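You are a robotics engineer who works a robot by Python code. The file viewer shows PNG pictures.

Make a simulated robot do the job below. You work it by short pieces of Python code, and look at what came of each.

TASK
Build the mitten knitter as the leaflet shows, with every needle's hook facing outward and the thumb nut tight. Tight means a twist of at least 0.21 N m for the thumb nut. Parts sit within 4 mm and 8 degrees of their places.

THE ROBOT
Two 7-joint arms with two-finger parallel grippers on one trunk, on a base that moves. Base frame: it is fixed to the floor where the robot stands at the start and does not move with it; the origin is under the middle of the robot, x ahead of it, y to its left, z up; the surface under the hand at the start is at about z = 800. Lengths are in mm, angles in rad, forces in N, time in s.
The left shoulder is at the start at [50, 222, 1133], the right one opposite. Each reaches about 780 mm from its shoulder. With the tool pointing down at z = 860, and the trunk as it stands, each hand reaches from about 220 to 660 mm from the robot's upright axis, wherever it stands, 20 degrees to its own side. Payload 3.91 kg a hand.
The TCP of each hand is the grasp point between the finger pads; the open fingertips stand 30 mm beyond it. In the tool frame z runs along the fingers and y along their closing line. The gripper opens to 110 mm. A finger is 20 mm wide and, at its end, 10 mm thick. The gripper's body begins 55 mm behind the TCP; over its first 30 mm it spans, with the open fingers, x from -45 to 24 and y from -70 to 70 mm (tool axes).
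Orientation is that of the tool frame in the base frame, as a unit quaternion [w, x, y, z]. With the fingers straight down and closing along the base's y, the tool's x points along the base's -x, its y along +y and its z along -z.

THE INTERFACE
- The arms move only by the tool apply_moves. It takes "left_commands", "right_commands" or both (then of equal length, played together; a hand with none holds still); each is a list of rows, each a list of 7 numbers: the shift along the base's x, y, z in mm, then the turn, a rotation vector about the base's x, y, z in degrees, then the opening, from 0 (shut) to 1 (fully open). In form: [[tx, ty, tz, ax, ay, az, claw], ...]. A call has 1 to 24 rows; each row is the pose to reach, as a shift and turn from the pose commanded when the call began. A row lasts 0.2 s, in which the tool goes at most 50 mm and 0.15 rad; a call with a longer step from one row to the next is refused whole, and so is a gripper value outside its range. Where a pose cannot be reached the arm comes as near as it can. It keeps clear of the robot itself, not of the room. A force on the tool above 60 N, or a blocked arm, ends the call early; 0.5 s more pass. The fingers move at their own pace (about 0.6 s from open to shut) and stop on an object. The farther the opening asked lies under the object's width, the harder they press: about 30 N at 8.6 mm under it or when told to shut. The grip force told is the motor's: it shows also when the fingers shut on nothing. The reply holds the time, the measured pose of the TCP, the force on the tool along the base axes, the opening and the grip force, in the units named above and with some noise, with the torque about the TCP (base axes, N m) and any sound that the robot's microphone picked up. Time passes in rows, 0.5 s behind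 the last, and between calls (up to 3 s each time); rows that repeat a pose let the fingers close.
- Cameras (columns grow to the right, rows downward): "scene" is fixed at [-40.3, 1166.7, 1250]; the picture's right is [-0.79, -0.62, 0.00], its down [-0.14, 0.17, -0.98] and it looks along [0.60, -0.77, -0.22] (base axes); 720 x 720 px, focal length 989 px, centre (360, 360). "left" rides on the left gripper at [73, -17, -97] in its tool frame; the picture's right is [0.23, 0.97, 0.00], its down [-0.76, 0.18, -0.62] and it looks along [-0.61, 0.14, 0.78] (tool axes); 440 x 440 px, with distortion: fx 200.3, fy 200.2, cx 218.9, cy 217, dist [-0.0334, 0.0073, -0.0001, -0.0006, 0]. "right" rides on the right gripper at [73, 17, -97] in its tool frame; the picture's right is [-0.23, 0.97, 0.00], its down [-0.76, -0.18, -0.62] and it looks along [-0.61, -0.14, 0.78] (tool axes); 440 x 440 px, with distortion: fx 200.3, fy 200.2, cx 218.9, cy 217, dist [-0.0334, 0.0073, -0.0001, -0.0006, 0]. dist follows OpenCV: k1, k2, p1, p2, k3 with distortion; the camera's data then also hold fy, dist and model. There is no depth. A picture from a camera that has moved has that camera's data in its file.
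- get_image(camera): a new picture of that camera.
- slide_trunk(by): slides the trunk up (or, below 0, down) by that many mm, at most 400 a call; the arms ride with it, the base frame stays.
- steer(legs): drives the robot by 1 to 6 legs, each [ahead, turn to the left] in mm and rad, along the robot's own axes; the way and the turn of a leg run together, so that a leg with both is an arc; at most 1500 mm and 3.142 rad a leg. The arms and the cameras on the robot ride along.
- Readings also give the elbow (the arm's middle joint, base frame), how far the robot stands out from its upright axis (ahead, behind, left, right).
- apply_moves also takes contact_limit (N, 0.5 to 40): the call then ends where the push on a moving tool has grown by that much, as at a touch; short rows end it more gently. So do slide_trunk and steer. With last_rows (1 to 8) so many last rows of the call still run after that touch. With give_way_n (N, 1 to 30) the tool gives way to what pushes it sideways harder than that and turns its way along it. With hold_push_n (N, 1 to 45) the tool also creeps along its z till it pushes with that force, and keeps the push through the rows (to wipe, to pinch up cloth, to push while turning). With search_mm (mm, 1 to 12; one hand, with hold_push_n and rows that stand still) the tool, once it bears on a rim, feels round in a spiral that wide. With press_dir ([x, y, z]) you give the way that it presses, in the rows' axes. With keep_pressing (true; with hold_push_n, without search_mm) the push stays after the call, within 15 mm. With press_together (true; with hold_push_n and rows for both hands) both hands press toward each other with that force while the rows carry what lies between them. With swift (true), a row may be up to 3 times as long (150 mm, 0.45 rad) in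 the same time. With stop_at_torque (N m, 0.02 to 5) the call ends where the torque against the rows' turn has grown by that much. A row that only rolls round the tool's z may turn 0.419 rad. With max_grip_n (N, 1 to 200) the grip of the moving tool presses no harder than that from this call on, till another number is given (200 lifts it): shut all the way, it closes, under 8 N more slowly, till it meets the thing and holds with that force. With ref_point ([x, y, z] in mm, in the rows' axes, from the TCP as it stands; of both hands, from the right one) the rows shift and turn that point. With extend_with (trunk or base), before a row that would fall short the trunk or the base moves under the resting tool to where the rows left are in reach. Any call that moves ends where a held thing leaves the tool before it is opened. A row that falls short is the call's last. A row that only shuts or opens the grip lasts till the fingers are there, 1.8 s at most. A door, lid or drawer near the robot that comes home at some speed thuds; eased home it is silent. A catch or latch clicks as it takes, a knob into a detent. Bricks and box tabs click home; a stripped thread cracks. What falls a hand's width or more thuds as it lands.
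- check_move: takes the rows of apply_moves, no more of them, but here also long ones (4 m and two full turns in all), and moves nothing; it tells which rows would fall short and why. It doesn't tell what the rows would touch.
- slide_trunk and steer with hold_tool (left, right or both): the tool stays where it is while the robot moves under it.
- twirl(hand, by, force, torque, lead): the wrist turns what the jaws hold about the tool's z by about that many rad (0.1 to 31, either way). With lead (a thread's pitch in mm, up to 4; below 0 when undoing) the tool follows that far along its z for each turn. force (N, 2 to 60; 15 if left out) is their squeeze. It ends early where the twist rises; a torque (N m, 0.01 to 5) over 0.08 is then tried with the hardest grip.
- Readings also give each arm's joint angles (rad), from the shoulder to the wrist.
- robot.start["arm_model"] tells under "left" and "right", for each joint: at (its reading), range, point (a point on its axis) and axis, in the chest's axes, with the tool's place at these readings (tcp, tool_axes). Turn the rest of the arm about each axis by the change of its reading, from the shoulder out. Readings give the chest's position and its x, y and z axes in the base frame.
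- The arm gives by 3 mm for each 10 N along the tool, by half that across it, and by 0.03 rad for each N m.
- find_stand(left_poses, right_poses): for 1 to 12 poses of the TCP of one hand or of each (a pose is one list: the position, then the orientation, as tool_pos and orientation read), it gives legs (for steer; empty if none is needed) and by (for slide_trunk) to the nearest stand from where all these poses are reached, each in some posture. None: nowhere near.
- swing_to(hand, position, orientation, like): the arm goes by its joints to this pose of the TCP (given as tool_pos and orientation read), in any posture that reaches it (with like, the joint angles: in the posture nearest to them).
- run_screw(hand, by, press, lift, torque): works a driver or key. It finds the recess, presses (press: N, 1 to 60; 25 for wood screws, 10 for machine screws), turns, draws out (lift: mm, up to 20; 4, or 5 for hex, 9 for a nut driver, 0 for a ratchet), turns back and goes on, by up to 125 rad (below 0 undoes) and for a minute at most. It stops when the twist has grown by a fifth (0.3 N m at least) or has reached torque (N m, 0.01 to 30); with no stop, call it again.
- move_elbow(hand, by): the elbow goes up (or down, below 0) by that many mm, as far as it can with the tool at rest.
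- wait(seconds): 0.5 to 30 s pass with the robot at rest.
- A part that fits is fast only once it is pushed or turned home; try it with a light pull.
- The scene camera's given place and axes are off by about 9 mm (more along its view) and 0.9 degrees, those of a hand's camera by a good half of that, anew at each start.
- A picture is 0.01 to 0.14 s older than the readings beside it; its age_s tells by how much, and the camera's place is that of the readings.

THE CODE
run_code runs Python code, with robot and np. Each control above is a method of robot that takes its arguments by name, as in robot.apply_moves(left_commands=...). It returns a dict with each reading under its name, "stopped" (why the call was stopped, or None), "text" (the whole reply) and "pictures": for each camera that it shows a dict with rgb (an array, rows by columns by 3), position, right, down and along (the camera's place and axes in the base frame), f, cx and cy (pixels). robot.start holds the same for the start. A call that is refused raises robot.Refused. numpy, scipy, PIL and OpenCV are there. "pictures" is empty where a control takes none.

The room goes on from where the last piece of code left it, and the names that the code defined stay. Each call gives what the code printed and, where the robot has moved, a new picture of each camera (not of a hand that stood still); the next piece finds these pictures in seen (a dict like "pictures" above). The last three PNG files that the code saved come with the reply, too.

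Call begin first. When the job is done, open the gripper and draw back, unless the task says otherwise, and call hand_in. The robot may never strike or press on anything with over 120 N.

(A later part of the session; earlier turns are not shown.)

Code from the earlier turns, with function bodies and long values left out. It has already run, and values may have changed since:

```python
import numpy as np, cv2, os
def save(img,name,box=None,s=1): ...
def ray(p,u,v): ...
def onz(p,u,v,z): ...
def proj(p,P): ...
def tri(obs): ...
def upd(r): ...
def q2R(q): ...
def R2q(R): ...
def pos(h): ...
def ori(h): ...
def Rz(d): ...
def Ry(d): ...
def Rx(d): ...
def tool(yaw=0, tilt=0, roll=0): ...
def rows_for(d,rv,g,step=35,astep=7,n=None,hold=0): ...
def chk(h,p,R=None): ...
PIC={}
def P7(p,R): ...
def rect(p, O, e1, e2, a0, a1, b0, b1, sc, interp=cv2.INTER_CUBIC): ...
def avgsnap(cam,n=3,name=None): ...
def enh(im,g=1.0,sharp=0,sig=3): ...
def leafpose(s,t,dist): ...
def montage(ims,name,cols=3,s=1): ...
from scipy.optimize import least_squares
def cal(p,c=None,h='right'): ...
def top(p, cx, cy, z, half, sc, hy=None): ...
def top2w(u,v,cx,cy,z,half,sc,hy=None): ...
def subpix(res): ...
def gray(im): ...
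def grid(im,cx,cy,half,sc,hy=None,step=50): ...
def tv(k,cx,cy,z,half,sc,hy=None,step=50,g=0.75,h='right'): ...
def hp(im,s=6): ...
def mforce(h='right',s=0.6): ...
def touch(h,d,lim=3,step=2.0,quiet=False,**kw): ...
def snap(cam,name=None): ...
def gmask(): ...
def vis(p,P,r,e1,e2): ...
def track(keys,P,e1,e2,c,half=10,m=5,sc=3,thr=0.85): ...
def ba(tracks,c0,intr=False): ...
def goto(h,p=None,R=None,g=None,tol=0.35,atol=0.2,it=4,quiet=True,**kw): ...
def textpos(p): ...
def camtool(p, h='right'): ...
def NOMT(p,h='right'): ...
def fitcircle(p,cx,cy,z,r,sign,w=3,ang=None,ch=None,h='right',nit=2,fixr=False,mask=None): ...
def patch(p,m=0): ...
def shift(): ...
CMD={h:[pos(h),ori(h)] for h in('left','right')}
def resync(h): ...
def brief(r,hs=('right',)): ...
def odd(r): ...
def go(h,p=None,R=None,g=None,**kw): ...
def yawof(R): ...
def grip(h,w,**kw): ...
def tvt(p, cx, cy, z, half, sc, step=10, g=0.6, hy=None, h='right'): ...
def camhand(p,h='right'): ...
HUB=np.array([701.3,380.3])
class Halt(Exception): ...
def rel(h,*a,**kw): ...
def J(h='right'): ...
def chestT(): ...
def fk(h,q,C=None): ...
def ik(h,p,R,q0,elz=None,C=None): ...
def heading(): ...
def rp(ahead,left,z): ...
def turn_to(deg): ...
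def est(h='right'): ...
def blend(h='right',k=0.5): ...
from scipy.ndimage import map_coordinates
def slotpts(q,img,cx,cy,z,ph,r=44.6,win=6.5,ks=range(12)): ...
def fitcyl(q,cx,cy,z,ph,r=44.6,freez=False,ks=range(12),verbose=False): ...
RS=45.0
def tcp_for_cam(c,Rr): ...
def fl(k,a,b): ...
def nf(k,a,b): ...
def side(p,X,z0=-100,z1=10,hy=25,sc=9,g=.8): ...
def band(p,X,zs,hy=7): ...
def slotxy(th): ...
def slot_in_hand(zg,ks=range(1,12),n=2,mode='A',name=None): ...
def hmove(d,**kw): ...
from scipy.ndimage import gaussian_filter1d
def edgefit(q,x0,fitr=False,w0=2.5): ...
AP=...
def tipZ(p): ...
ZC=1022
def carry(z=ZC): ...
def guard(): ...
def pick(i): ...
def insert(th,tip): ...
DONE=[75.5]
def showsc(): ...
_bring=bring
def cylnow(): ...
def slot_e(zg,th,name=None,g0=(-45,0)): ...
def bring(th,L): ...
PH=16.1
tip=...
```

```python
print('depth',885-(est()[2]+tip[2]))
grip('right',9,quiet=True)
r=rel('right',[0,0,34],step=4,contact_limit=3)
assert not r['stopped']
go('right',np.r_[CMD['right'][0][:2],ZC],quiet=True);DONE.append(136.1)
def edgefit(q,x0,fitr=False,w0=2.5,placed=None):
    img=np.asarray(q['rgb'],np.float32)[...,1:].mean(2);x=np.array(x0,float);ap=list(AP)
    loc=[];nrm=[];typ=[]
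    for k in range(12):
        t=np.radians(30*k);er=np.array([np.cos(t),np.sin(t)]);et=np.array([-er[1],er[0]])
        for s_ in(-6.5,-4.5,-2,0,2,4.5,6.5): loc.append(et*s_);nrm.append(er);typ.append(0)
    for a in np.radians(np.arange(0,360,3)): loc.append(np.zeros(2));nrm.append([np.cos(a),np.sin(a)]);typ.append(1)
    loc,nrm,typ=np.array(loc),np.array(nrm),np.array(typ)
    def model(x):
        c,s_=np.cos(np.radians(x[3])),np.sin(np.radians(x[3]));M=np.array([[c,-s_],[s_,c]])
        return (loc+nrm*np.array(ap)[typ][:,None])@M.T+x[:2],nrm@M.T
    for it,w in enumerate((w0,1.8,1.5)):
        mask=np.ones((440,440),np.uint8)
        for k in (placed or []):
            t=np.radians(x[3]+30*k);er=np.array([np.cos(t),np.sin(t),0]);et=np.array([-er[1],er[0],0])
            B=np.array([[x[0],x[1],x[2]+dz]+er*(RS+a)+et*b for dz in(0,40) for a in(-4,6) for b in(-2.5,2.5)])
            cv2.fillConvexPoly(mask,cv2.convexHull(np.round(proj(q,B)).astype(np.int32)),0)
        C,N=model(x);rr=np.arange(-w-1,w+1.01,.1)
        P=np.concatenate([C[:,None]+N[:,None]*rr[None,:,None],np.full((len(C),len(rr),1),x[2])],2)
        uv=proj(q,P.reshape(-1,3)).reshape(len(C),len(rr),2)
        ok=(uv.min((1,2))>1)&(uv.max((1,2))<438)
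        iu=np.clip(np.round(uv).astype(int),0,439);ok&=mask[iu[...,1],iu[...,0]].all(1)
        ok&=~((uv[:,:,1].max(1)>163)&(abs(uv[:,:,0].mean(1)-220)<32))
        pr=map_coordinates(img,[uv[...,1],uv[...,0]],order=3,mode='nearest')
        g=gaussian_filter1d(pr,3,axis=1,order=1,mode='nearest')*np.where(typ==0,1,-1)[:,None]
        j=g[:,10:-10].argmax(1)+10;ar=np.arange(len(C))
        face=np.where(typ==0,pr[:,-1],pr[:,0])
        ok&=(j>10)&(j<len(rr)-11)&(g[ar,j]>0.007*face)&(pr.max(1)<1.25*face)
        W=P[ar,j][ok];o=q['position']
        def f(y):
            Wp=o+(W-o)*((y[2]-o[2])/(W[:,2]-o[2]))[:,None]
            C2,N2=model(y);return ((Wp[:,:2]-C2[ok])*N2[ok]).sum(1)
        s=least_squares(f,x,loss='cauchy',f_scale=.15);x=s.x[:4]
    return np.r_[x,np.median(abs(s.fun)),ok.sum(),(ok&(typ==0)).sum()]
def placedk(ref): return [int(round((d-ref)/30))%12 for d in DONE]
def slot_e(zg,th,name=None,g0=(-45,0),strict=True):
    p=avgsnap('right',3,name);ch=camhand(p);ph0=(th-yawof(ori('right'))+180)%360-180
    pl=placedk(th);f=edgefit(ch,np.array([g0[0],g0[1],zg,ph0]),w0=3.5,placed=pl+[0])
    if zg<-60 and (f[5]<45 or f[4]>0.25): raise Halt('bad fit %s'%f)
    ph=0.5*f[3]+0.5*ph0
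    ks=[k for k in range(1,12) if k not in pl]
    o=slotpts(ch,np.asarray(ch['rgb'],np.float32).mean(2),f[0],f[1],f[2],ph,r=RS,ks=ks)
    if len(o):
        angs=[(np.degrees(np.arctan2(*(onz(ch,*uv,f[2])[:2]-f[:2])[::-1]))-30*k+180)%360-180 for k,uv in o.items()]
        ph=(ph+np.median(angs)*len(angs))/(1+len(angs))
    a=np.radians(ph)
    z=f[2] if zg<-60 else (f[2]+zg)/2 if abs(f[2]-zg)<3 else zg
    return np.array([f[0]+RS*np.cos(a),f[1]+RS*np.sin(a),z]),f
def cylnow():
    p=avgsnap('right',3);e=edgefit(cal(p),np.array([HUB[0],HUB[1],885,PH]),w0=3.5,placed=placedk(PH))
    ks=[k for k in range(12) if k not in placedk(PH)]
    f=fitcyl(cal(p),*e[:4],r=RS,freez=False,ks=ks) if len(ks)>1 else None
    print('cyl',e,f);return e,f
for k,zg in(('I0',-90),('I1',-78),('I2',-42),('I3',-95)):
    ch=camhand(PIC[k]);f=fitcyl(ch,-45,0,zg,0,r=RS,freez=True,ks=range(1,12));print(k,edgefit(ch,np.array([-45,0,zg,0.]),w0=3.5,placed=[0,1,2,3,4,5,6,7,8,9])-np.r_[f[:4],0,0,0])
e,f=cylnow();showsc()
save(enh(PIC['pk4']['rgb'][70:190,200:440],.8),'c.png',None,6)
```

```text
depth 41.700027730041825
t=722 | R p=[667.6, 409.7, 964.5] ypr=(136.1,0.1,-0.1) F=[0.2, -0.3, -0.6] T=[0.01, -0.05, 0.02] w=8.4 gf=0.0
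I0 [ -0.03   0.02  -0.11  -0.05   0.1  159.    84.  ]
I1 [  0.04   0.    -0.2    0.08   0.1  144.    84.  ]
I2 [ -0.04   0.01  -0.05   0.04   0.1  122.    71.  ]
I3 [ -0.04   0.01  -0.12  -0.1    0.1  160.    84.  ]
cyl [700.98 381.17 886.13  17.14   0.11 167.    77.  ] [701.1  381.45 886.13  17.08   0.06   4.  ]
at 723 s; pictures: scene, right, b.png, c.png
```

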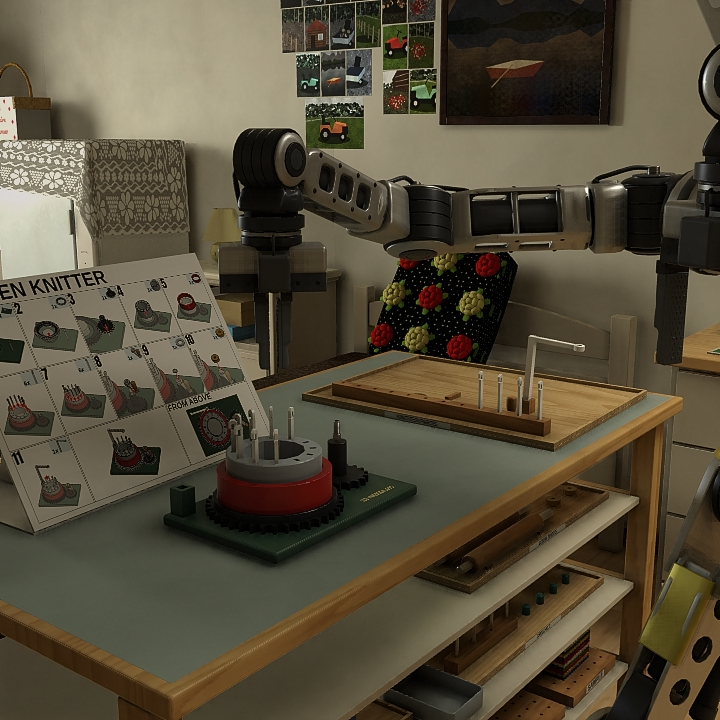

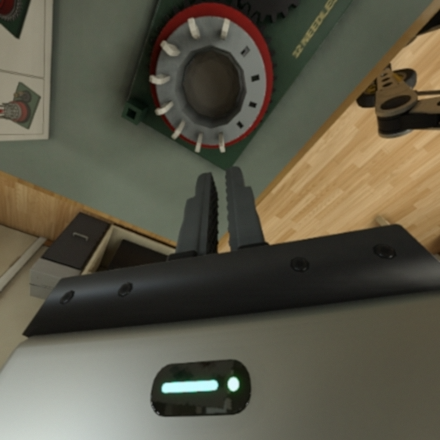

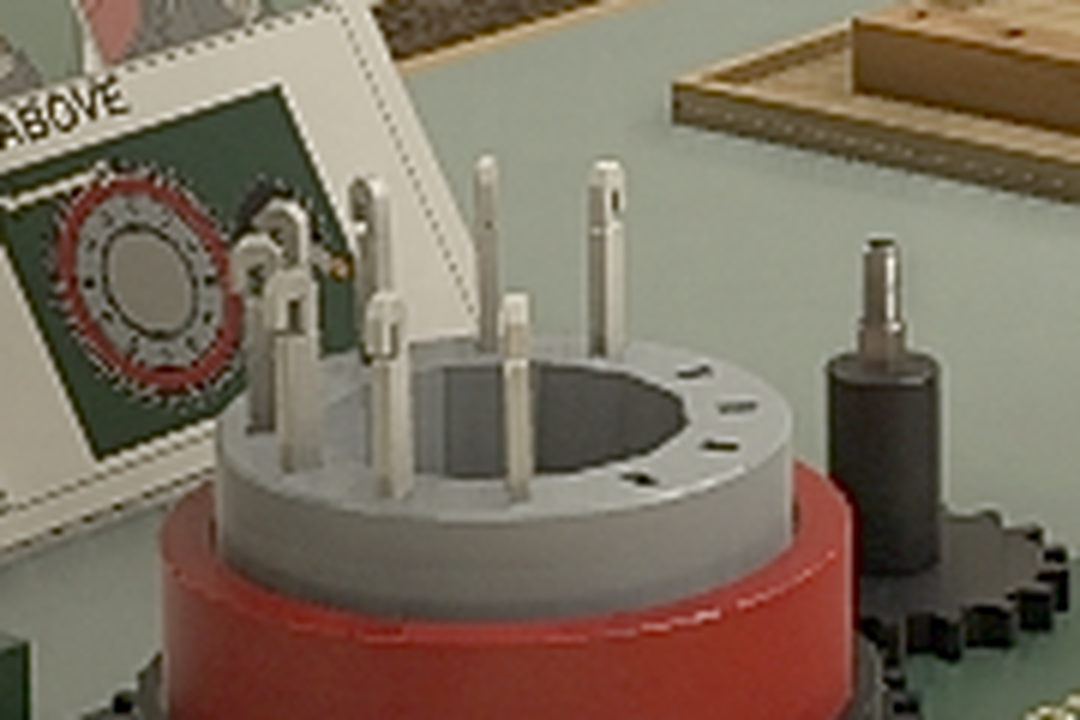

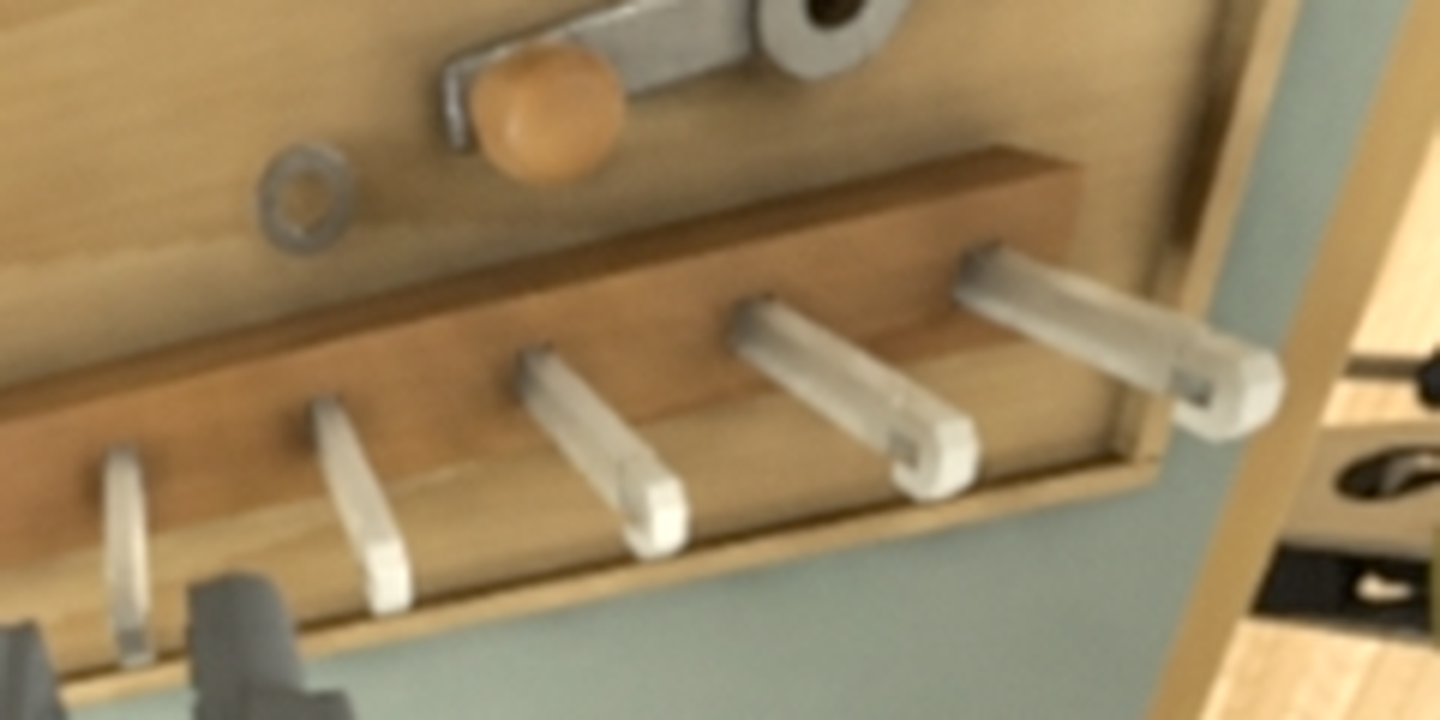

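```python
for i_,k_ in((3,5),(2,6)):
    e,f=cylnow();PH=float(e[3] if f is None else (e[3]+f[3])/2);th=PH+30*k_
    L_=pick(i_);tip=bring(th,L_);insert(th,tip);J()
e,f=cylnow();showsc()
```

```text
cyl [700.99 381.17 886.15  16.89   0.11 168.    78.  ] [701.1  381.45 886.15  17.08   0.06   4.  ]
heading 20.2 [218.6, 0.2, 1139.6] R [727.8, 6.2, 1021.9]
picked 3 yoff -0.25 z 889.9 F [-0.05, -0.11, 0.2] w 3.3
heading 62.7 [217.7, 0.9, 1136.3] R [588.6, 350.4, 1020.8]
tip [ -1.01  -0.55 -84.34] Zapp -86.6
 first [ 0.79  0.01 -5.61]
 try 0 its 5 before [-0.   -0.59 -1.73] after [0.21 0.19 6.25] F [0.4, -0.7, -0.3]
t=760 | R p=[654.4, 391.2, 927.7] ypr=(166.9,0.1,0.0) F=[0.2, -0.3, 0.4] T=[0.02, -0.02, 0.01] w=3.3 gf=30.0 || stopped in row 20 (right hand): the force on the tool changed by as much as was asked; the commanded pose now lies on the row's line, as far along as the tool got
 depth [-0.47  0.29 41.29] F [0.2, -0.3, 0.4]
q [1.562, 0.557, -1.267, 1.223, 1.461, -1.848, -1.168] elbow [684.5, 111.9, 1137.6] chest [216.6, -0.6, 1131.4]
cyl [700.67 379.91 887.09  16.84   0.11 168.    78.  ] [700.81 379.93 887.09  16.73   0.04   3.  ]
heading 15.2 [218.3, 1.2, 1136.0] R [725.0, -39.3, 1020.5]
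picked 2 yoff 0.70 z 890.1 F [0.04, 0.17, -0.1] w 3.3
heading 63.9 [218.4, 1.0, 1135.5] R [579.8, 358.0, 1020.8]
tip [ -0.8   -0.   -84.53] Zapp -86.2
 first [ 1.83  0.93 -5.46]
 try 0 its 3 before [-0.31 -0.25 -1.75] after [-0.16 -0.46  5.61] F [-0.7, 0.1, 0.8]
t=802 | R p=[656.4, 364.5, 928.2] ypr=(-163.1,0.1,0.1) F=[-0.1, 0.1, 0.7] T=[0.02, -0.01, 0.02] w=3.3 gf=30.0 || stopped in row 20 (right hand): the force on the tool changed by as much as was asked; the commanded pose now lies on the row's line, as far along as the tool got
 depth [-0.32 -0.42 41.19] F [-0.1, 0.1, 0.7]
q [1.541, 0.667, -1.257, 1.363, 1.485, -1.855, -1.639] elbow [699.7, 94.2, 1133.2] chest [217.4, 0.9, 1134.8]
cyl [700.6  379.32 884.02  16.7    0.1  165.    83.  ] [700.92 379.14 884.02  16.12   0.04   2.  ]
at 806 s; pictures: scene, right, left, b.png
```

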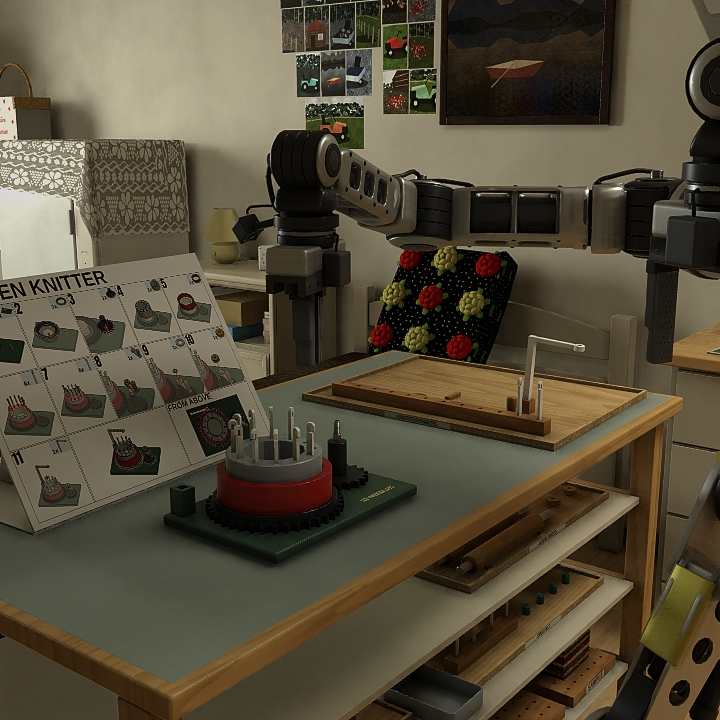

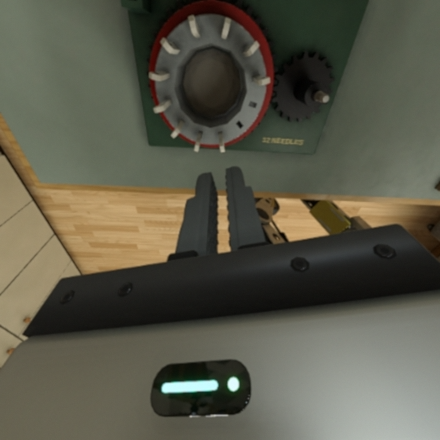

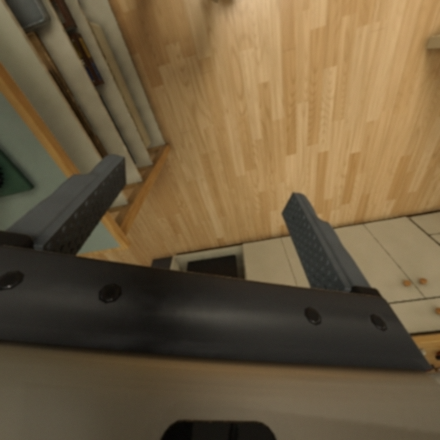

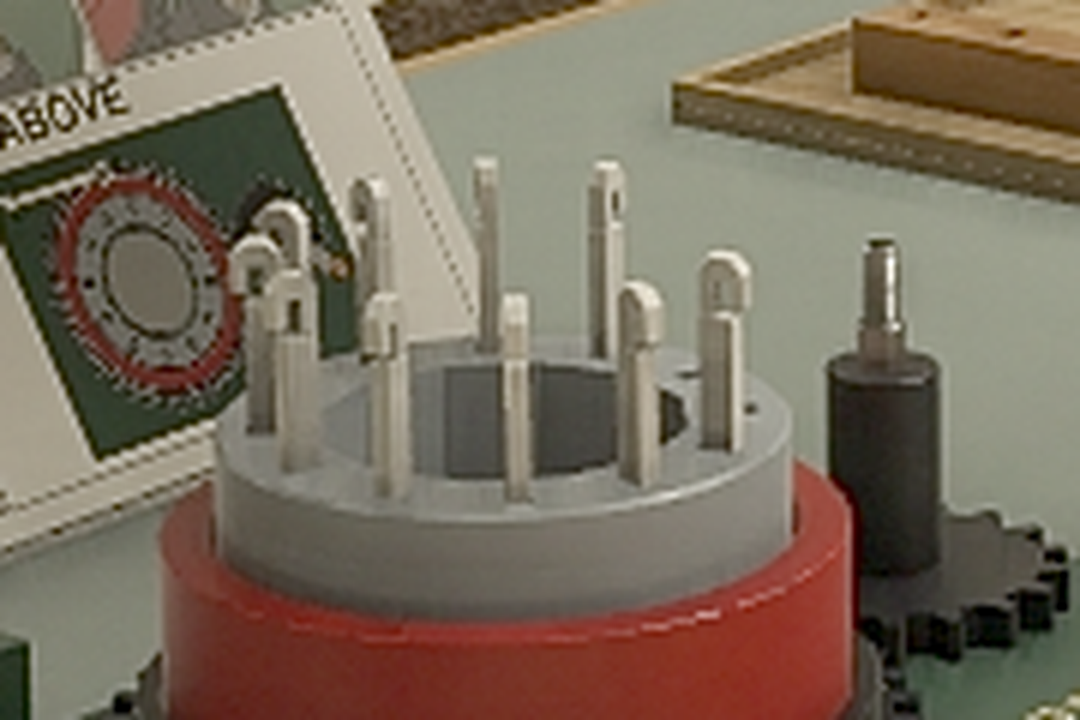

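```python
def yawu():
    y=yawof(CMD['right'][1]);return y+360 if y<-90 else y
def carry(z=ZC):
    if CMD['right'][0][2]<z-5: go('right',np.r_[CMD['right'][0][:2],z],quiet=True)
    want=heading()+15;cur=yawu()
    if abs(want-cur)>150: go('right',None,tool((want+cur)/2,0),quiet=True,astep=8)
    go('right',rp(480,-170,z),tool(want,0),quiet=True,astep=8)
def bring(th,L):
    carry();turn_to(64)
    p=avgsnap('right',3,'tip');yc,za=tipZ(p)
    tip=np.array([-68.6+65.1*(96.4+L)/(96.4-za)+3.3,yc-0.3,-L]);print('tip',tip,'Zapp %.1f'%za)
    if abs(tip[0])>3.5 or abs(tip[1])>1.5: raise Halt('tip odd')
    sx=np.r_[slotxy(th),0]-Rz(th).apply([tip[0],tip[1],0])
    go('right',[sx[0],sx[1],ZC],tool((th+yawu())/2,0),quiet=True,astep=8)
    c=chk('right',[sx[0],sx[1],ZC],tool(th,0))
    if 'every' not in c: raise Halt(c)
    go('right',[sx[0],sx[1],ZC],tool(th,0),quiet=True,hold=1,astep=8);blend(k=.7)
    r=go('right',[sx[0],sx[1],885+L+6],step=4,contact_limit=3,quiet=True)
    if r['stopped']: raise Halt('touch on the way down')
    return tip
for i_,k_ in((1,7),(0,8)):
    e,f=cylnow();PH=float(e[3]);th=PH+30*k_
    L_=pick(i_);tip=bring(th,L_);insert(th,tip);J()
e,f=cylnow();showsc()
```

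```text
cyl [700.59 379.28 884.09  16.58   0.11 166.    82.  ] [701.32 378.81 884.09  15.52   0.04   2.  ]
heading 10.4 [217.5, 0.6, 1138.8] R [721.4, -78.4, 1021.7]
picked 1 yoff 0.65 z 889.9 F [-0.07, 0.04, -0.04] w 3.4
heading 64.4 [217.4, -0.0, 1142.7] R [579.6, 360.4, 1022.3]
tip [  0.69   0.05 -84.34] Zapp -81.9
 first [ 0.29 -0.71 -5.49]
 try 0 its 0 before [-0.27  0.26 -1.88] after [0.4  0.01 5.8 ] F [-0.4, -0.6, 0.5]
t=845 | R p=[669.2, 346.6, 927.8] ypr=(-133.5,-0.2,-0.1) F=[0.2, 0.0, 0.6] T=[0.01, -0.02, 0.02] w=3.4 gf=29.6 || stopped in row 20 (right hand): the force on the tool changed by as much as was asked; the commanded pose now lies on the row's line, as far along as the tool got
 depth [ 0.   -0.68 41.38] F [0.2, 0.0, 0.6]
q [1.478, 0.757, -1.194, 1.449, 1.461, -1.871, -2.166] elbow [709.0, 74.9, 1127.5] chest [217.3, 0.1, 1142.6]
cyl [699.41 379.94 885.42  16.64   0.11 163.    84.  ] None
heading 4.6 [217.2, -0.2, 1142.7] R [708.1, -131.5, 1022.5]
picked 0 yoff -0.55 z 889.4 F [0.03, 0.14, 0.3] w 3.5
heading 63.9 [217.6, -0.3, 1149.2] R [582.4, 355.9, 1022.6]
tip [  0.19  -0.25 -83.77] Zapp -82.7
 first [ 0.36  0.12 -5.55]
 try 0 its 1 before [ 0.23  0.16 -1.71] after [-0.01 -0.38  5.4 ] F [0.0, 0.9, -0.7]
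t=890 | R p=[691.7, 335.3, 926.0] ypr=(-103.4,0.1,-0.2) F=[-0.7, -0.1, 0.2] T=[0.0, 0.05, 0.02] w=3.5 gf=30.2 || stopped in row 20 (right hand): the force on the tool changed by as much as was asked; the commanded pose now lies on the row's line, as far along as the tool got
 depth [ 0.06 -0.18 42.26] F [-0.7, -0.1, 0.2]
q [1.562, 0.812, -1.339, 1.428, 1.536, -1.792, -2.749] elbow [715.6, 55.2, 1153.7] chest [217.4, -0.3, 1149.1]
cyl [700.56 380.26 885.05  17.08   0.11 160.    84.  ] None
at 895 s; pictures: scene, right, b.png
```

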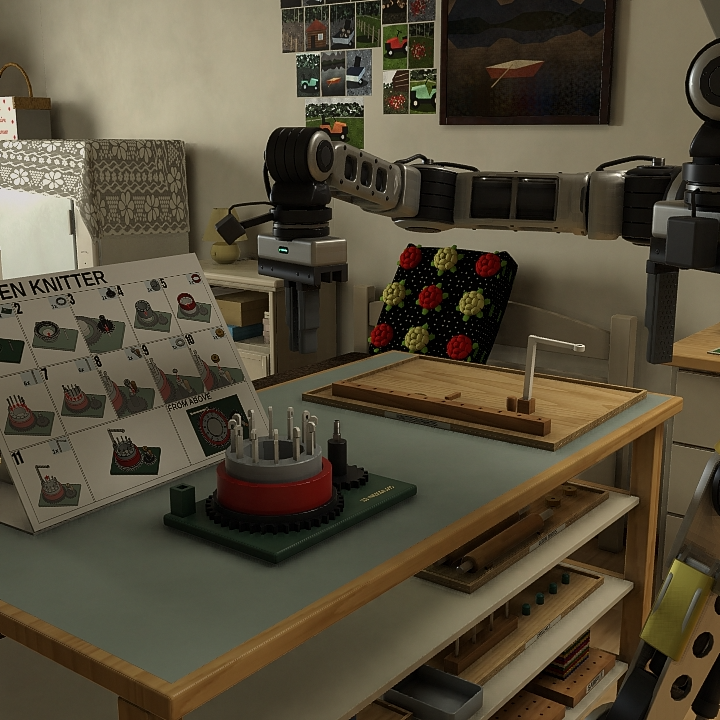

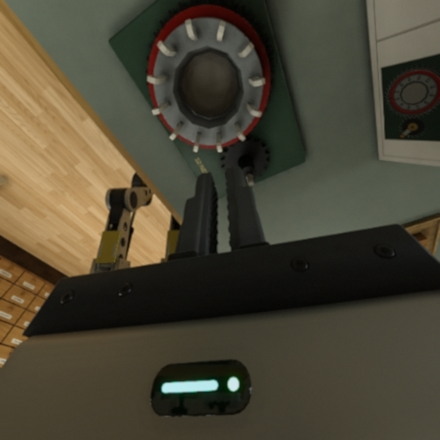

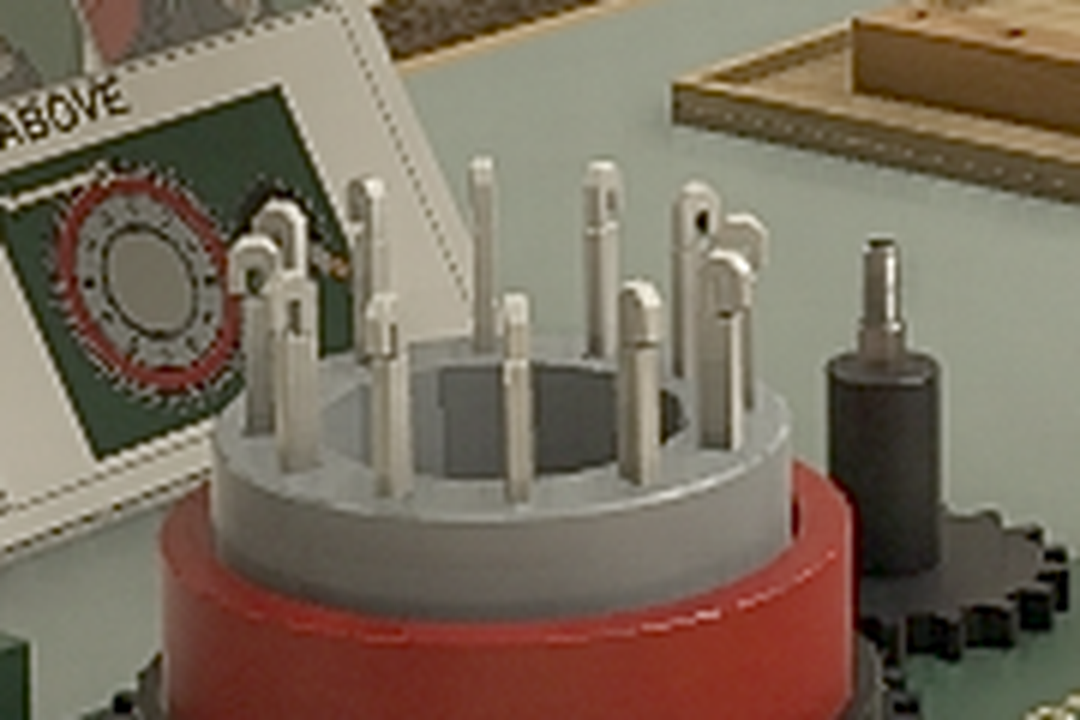

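```python
carry();turn_to(10)
go('right',[665,-125,1010],tool(-30,0),g=60/110,quiet=True,hold=1);blend(k=.7)
go('right',[665,-105,985],tool(-88,0),quiet=True,hold=2);blend(k=.5);J()
p=avgsnap('right',3,'K0')
go('right',[665,-95,925],tool(-88,15),quiet=True,hold=2);J()
p=avgsnap('right',3,'K1')
save(enh(p['rgb'][40:200,100:340],.7),'a.png',None,6)
montage([tv(k,665,-128,814,55,7,hy=28,step=10,g=.7) for k in('K0','K1','P0','T0')],'b.png',4)
sc=snap('scene');save(enh(sc['rgb'],.6),'c.png',(470,290,620,430),6)
```

```text
heading 10.3 [217.4, -0.1, 1149.2] R [718.5, -81.9, 1020.7]
q [1.407, 0.792, -1.272, 1.888, 1.518, -1.78, 2.787] elbow [559.4, -364.3, 1116.7] chest [218.0, 1.3, 1147.7]
q [1.361, 0.632, -1.44, 1.808, 1.333, -1.868, 2.862] elbow [577.0, -323.8, 1097.3] chest [218.0, 1.1, 1147.7]
at 909 s; pictures: scene, right, left, a.png, b.png, c.png
```

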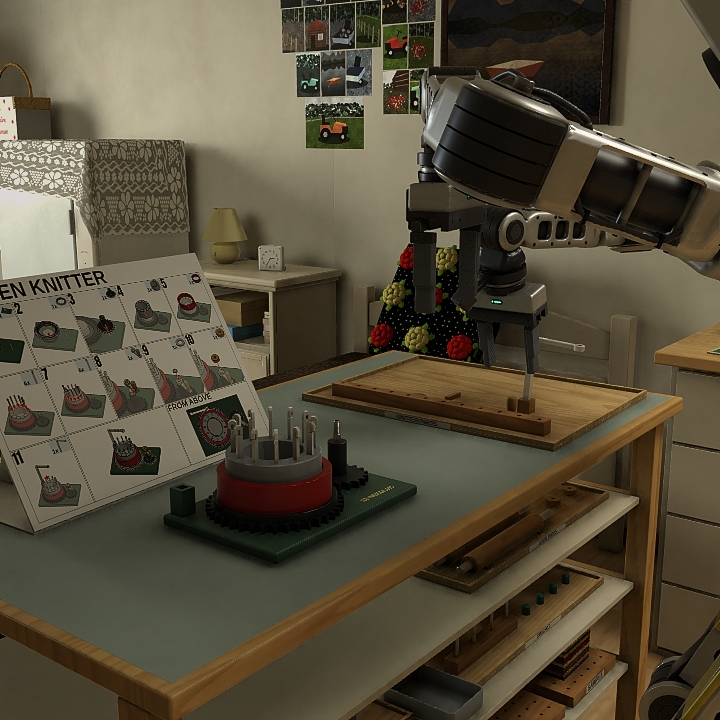

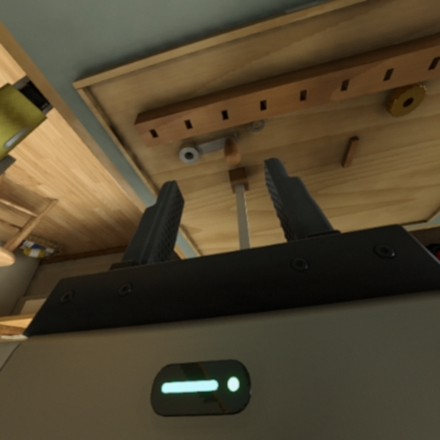

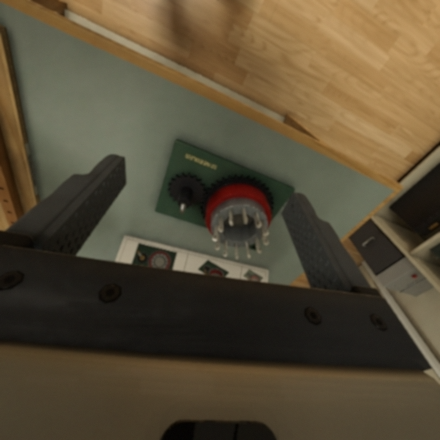

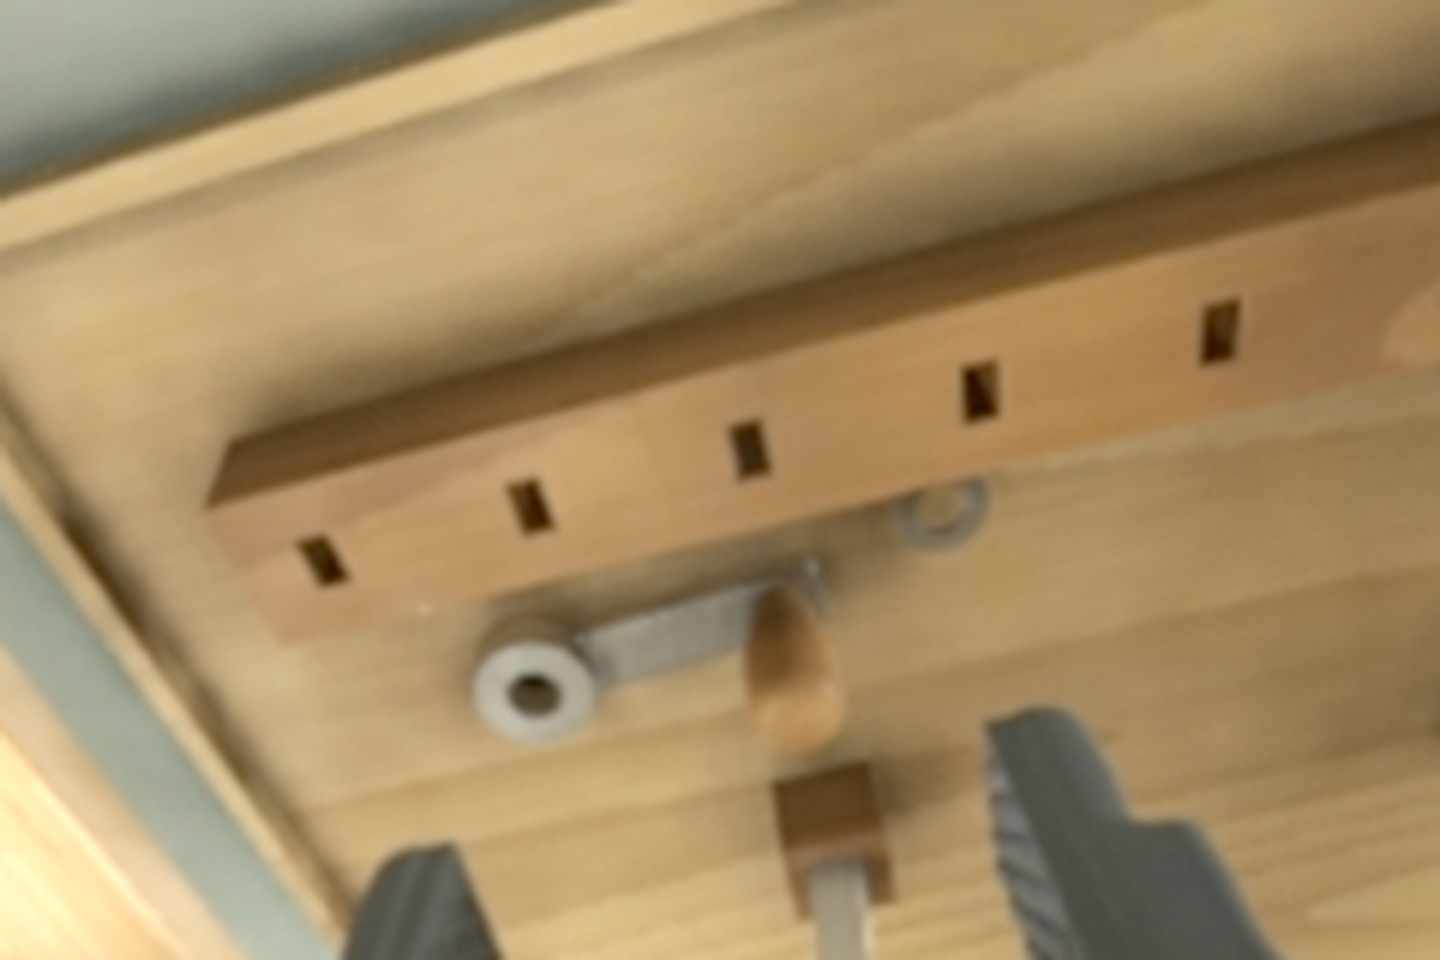

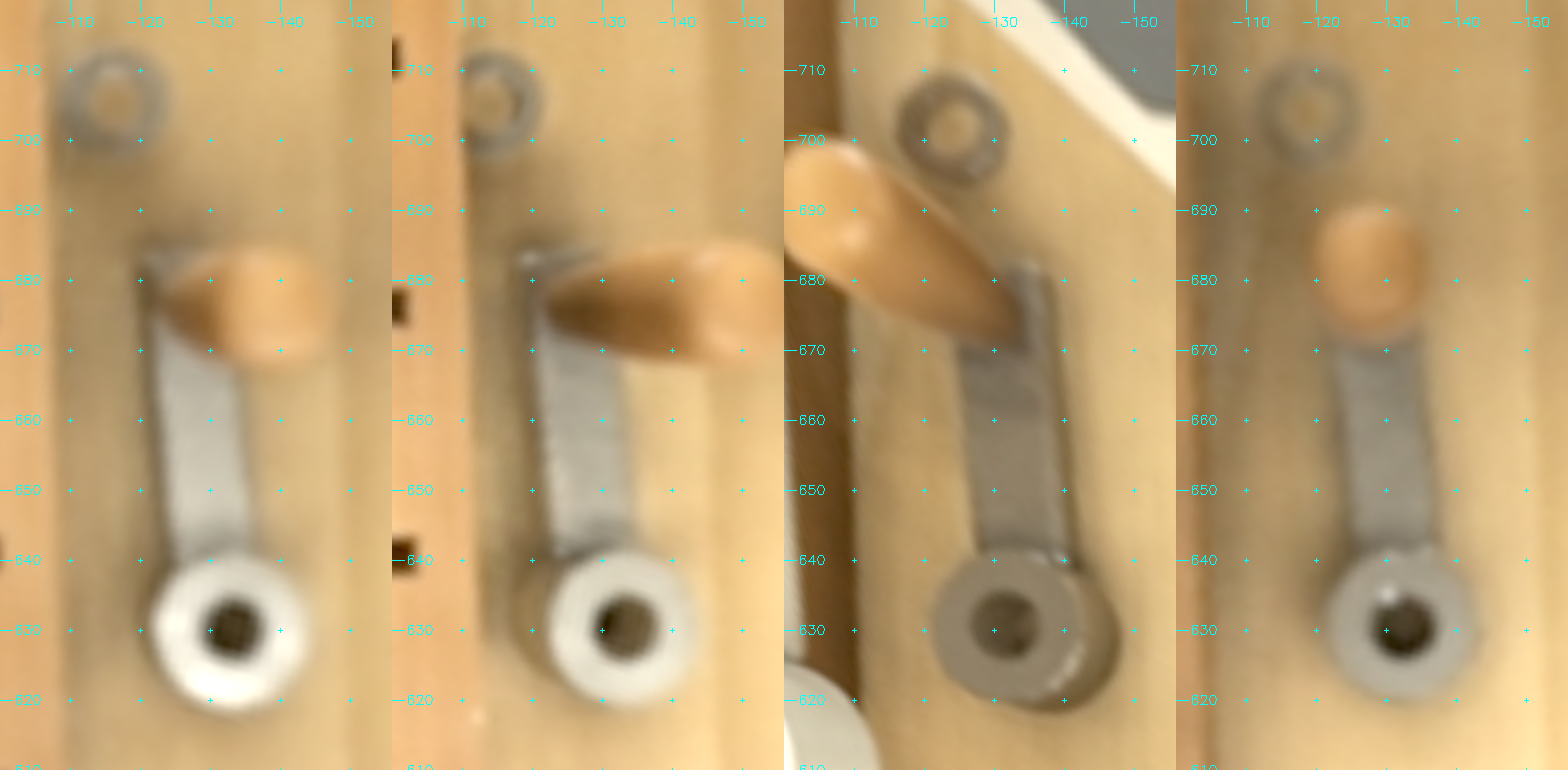

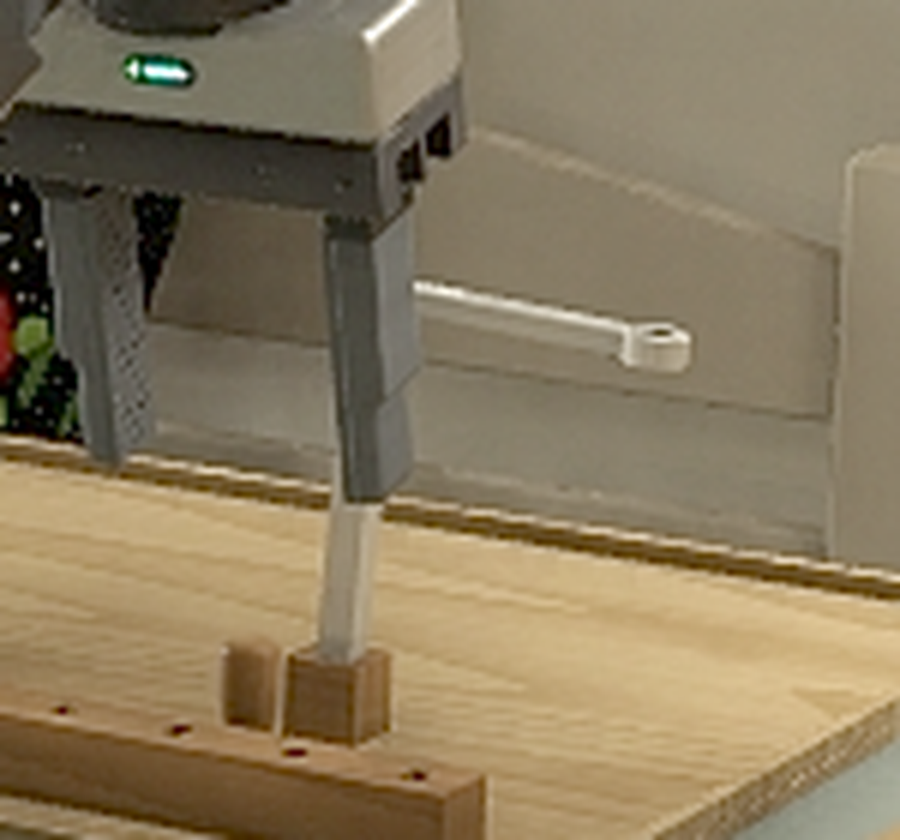

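```python
Rk=tool(-85.5,15)
go('right',[676.5,-112,895],Rk,g=30/110,quiet=True,hold=1,step=10);print(blend(k=.6))
p=avgsnap('right',2,'K2')
r=go('right',[676.3,-124.3,846.5],step=3,contact_limit=3);print(est())
p=avgsnap('right',2,'K3')
sc=snap('scene');save(enh(sc['rgb'],.6),'c.png',(470,290,620,430),6)
montage([tv(k,665,-128,z,45,8,hy=28,step=10,g=.7) for k,z in(('K2',815.5),('K3',815.5),('K3',832))],'b.png',3)
```

```text
[ 1.57 -0.78 -1.17]
t=913 | R p=[675.3, -124.4, 846.5] ypr=(-85.7,15.1,-0.1) F=[0.2, 1.0, -0.2] T=[0.02, -0.02, 0.01] w=30.4 gf=0.0
[ 675.42 -123.85  846.76]
at 913 s; pictures: scene, right, c.png, b.png
```

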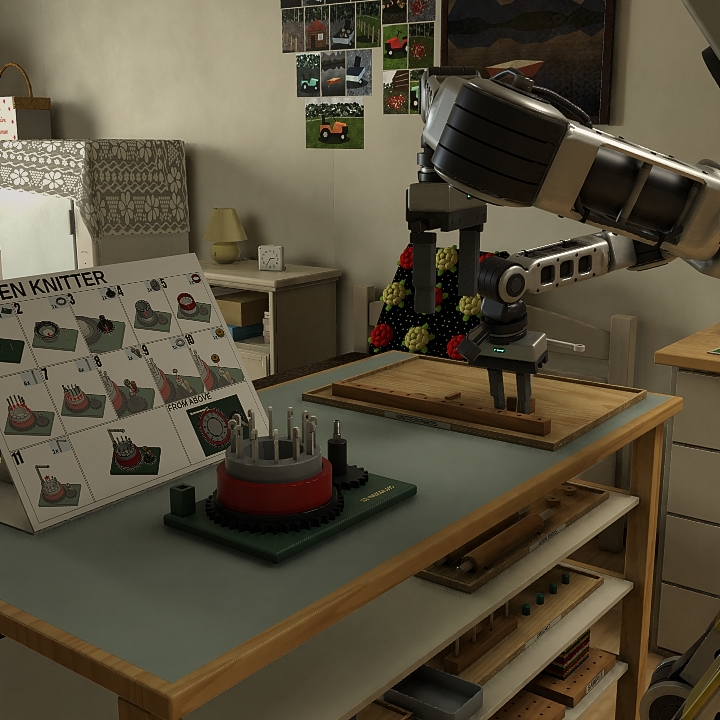

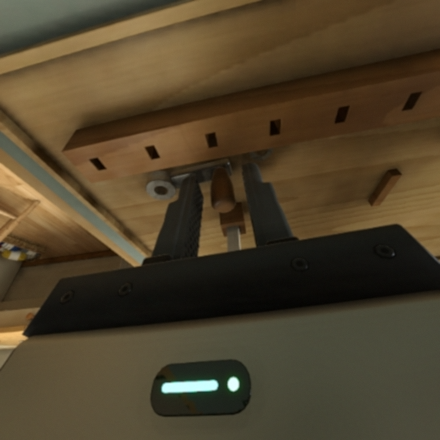

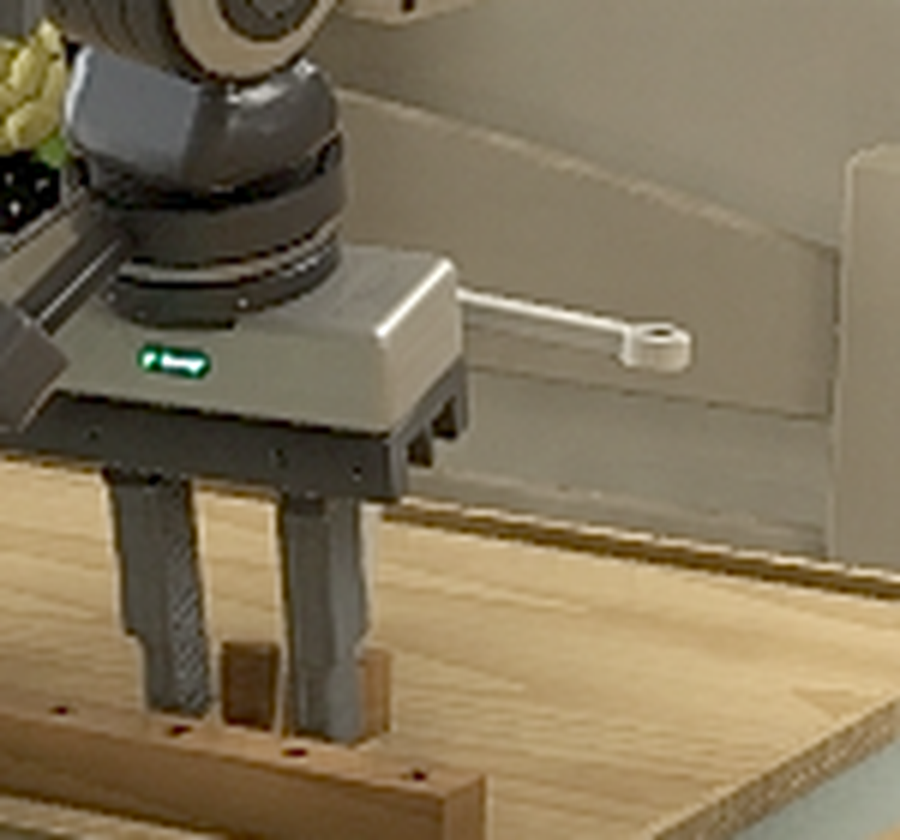

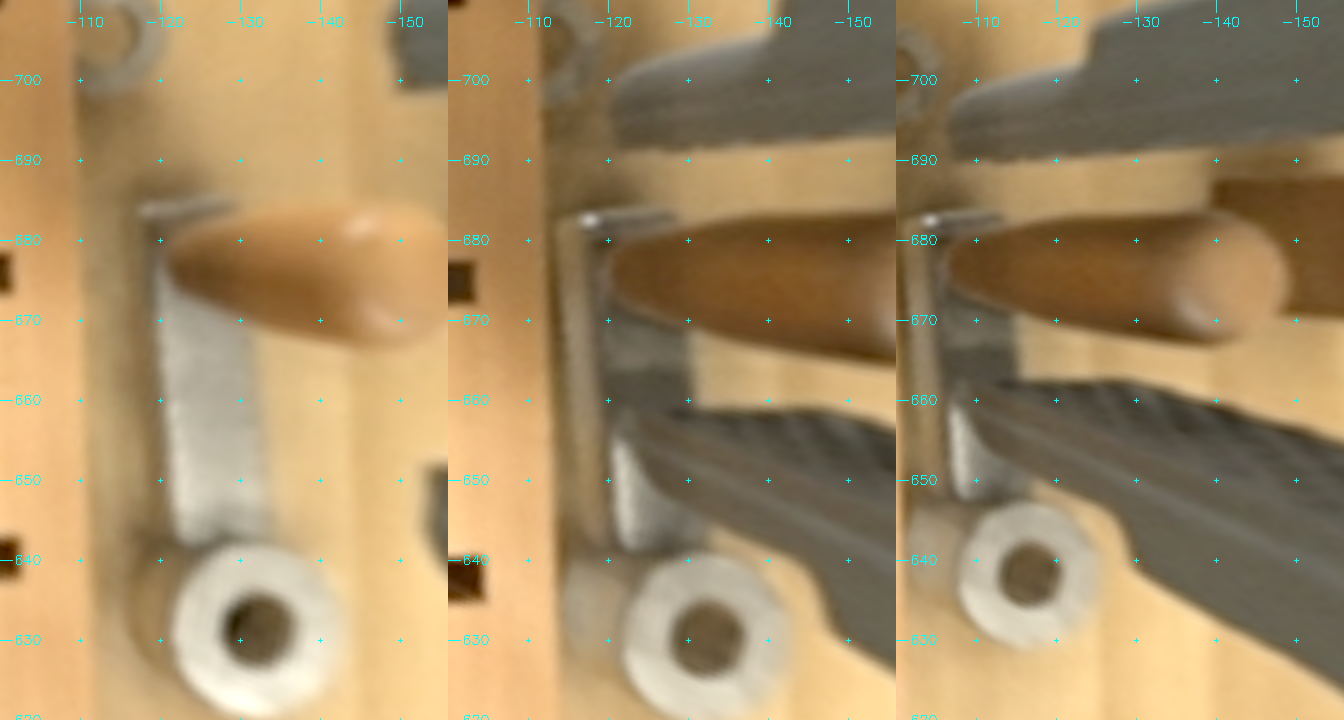

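```python
grip('right',0)
zpick=est()[2]
p=avgsnap('right',3,'K4')
r=rel('right',[0,0,30],step=3,contact_limit=5);print(mforce())
go('right',[676,-90,930],step=15,quiet=True,hold=1)
p=avgsnap('right',3,'K5')
def camlevel(p,tilt):
    # camera in a level frame at the TCP, X forward, Y along the closing line
    o=camhand(p);M=Ry(-tilt).as_matrix()
    for k in('position','right','down','along'):o[k]=M@o[k]
    return o
def tvl(p,tilt,cx,cy,z,half,sc,step=5,g=.7,hy=None): return grid(enh(top(camlevel(p,tilt),cx,cy,z,half,sc,hy),g),cx,cy,half,sc,hy,step)
print(zpick)
montage([tvl(PIC[k],15,5,-28,815.5-zpick,25,14,hy=40) for k in('K4','K5')],'a.png',1)
```

```text
t=914 | R p=[675.3, -124.4, 846.5] ypr=(-85.7,15.1,-0.1) F=[0.07, 0.19, 0.13] T=[0.04, 0.03, -0.01] w=14.4 gf=30.8
t=917 | R p=[674.7, -123.9, 876.6] ypr=(-85.7,15.1,0.1) F=[0.1, -0.6, -0.1] T=[0.05, -0.03, 0.0] w=14.4 gf=29.3
[ 0.09  0.04 -0.71]
846.7632436996937
at 919 s; pictures: scene, right, a.png
```

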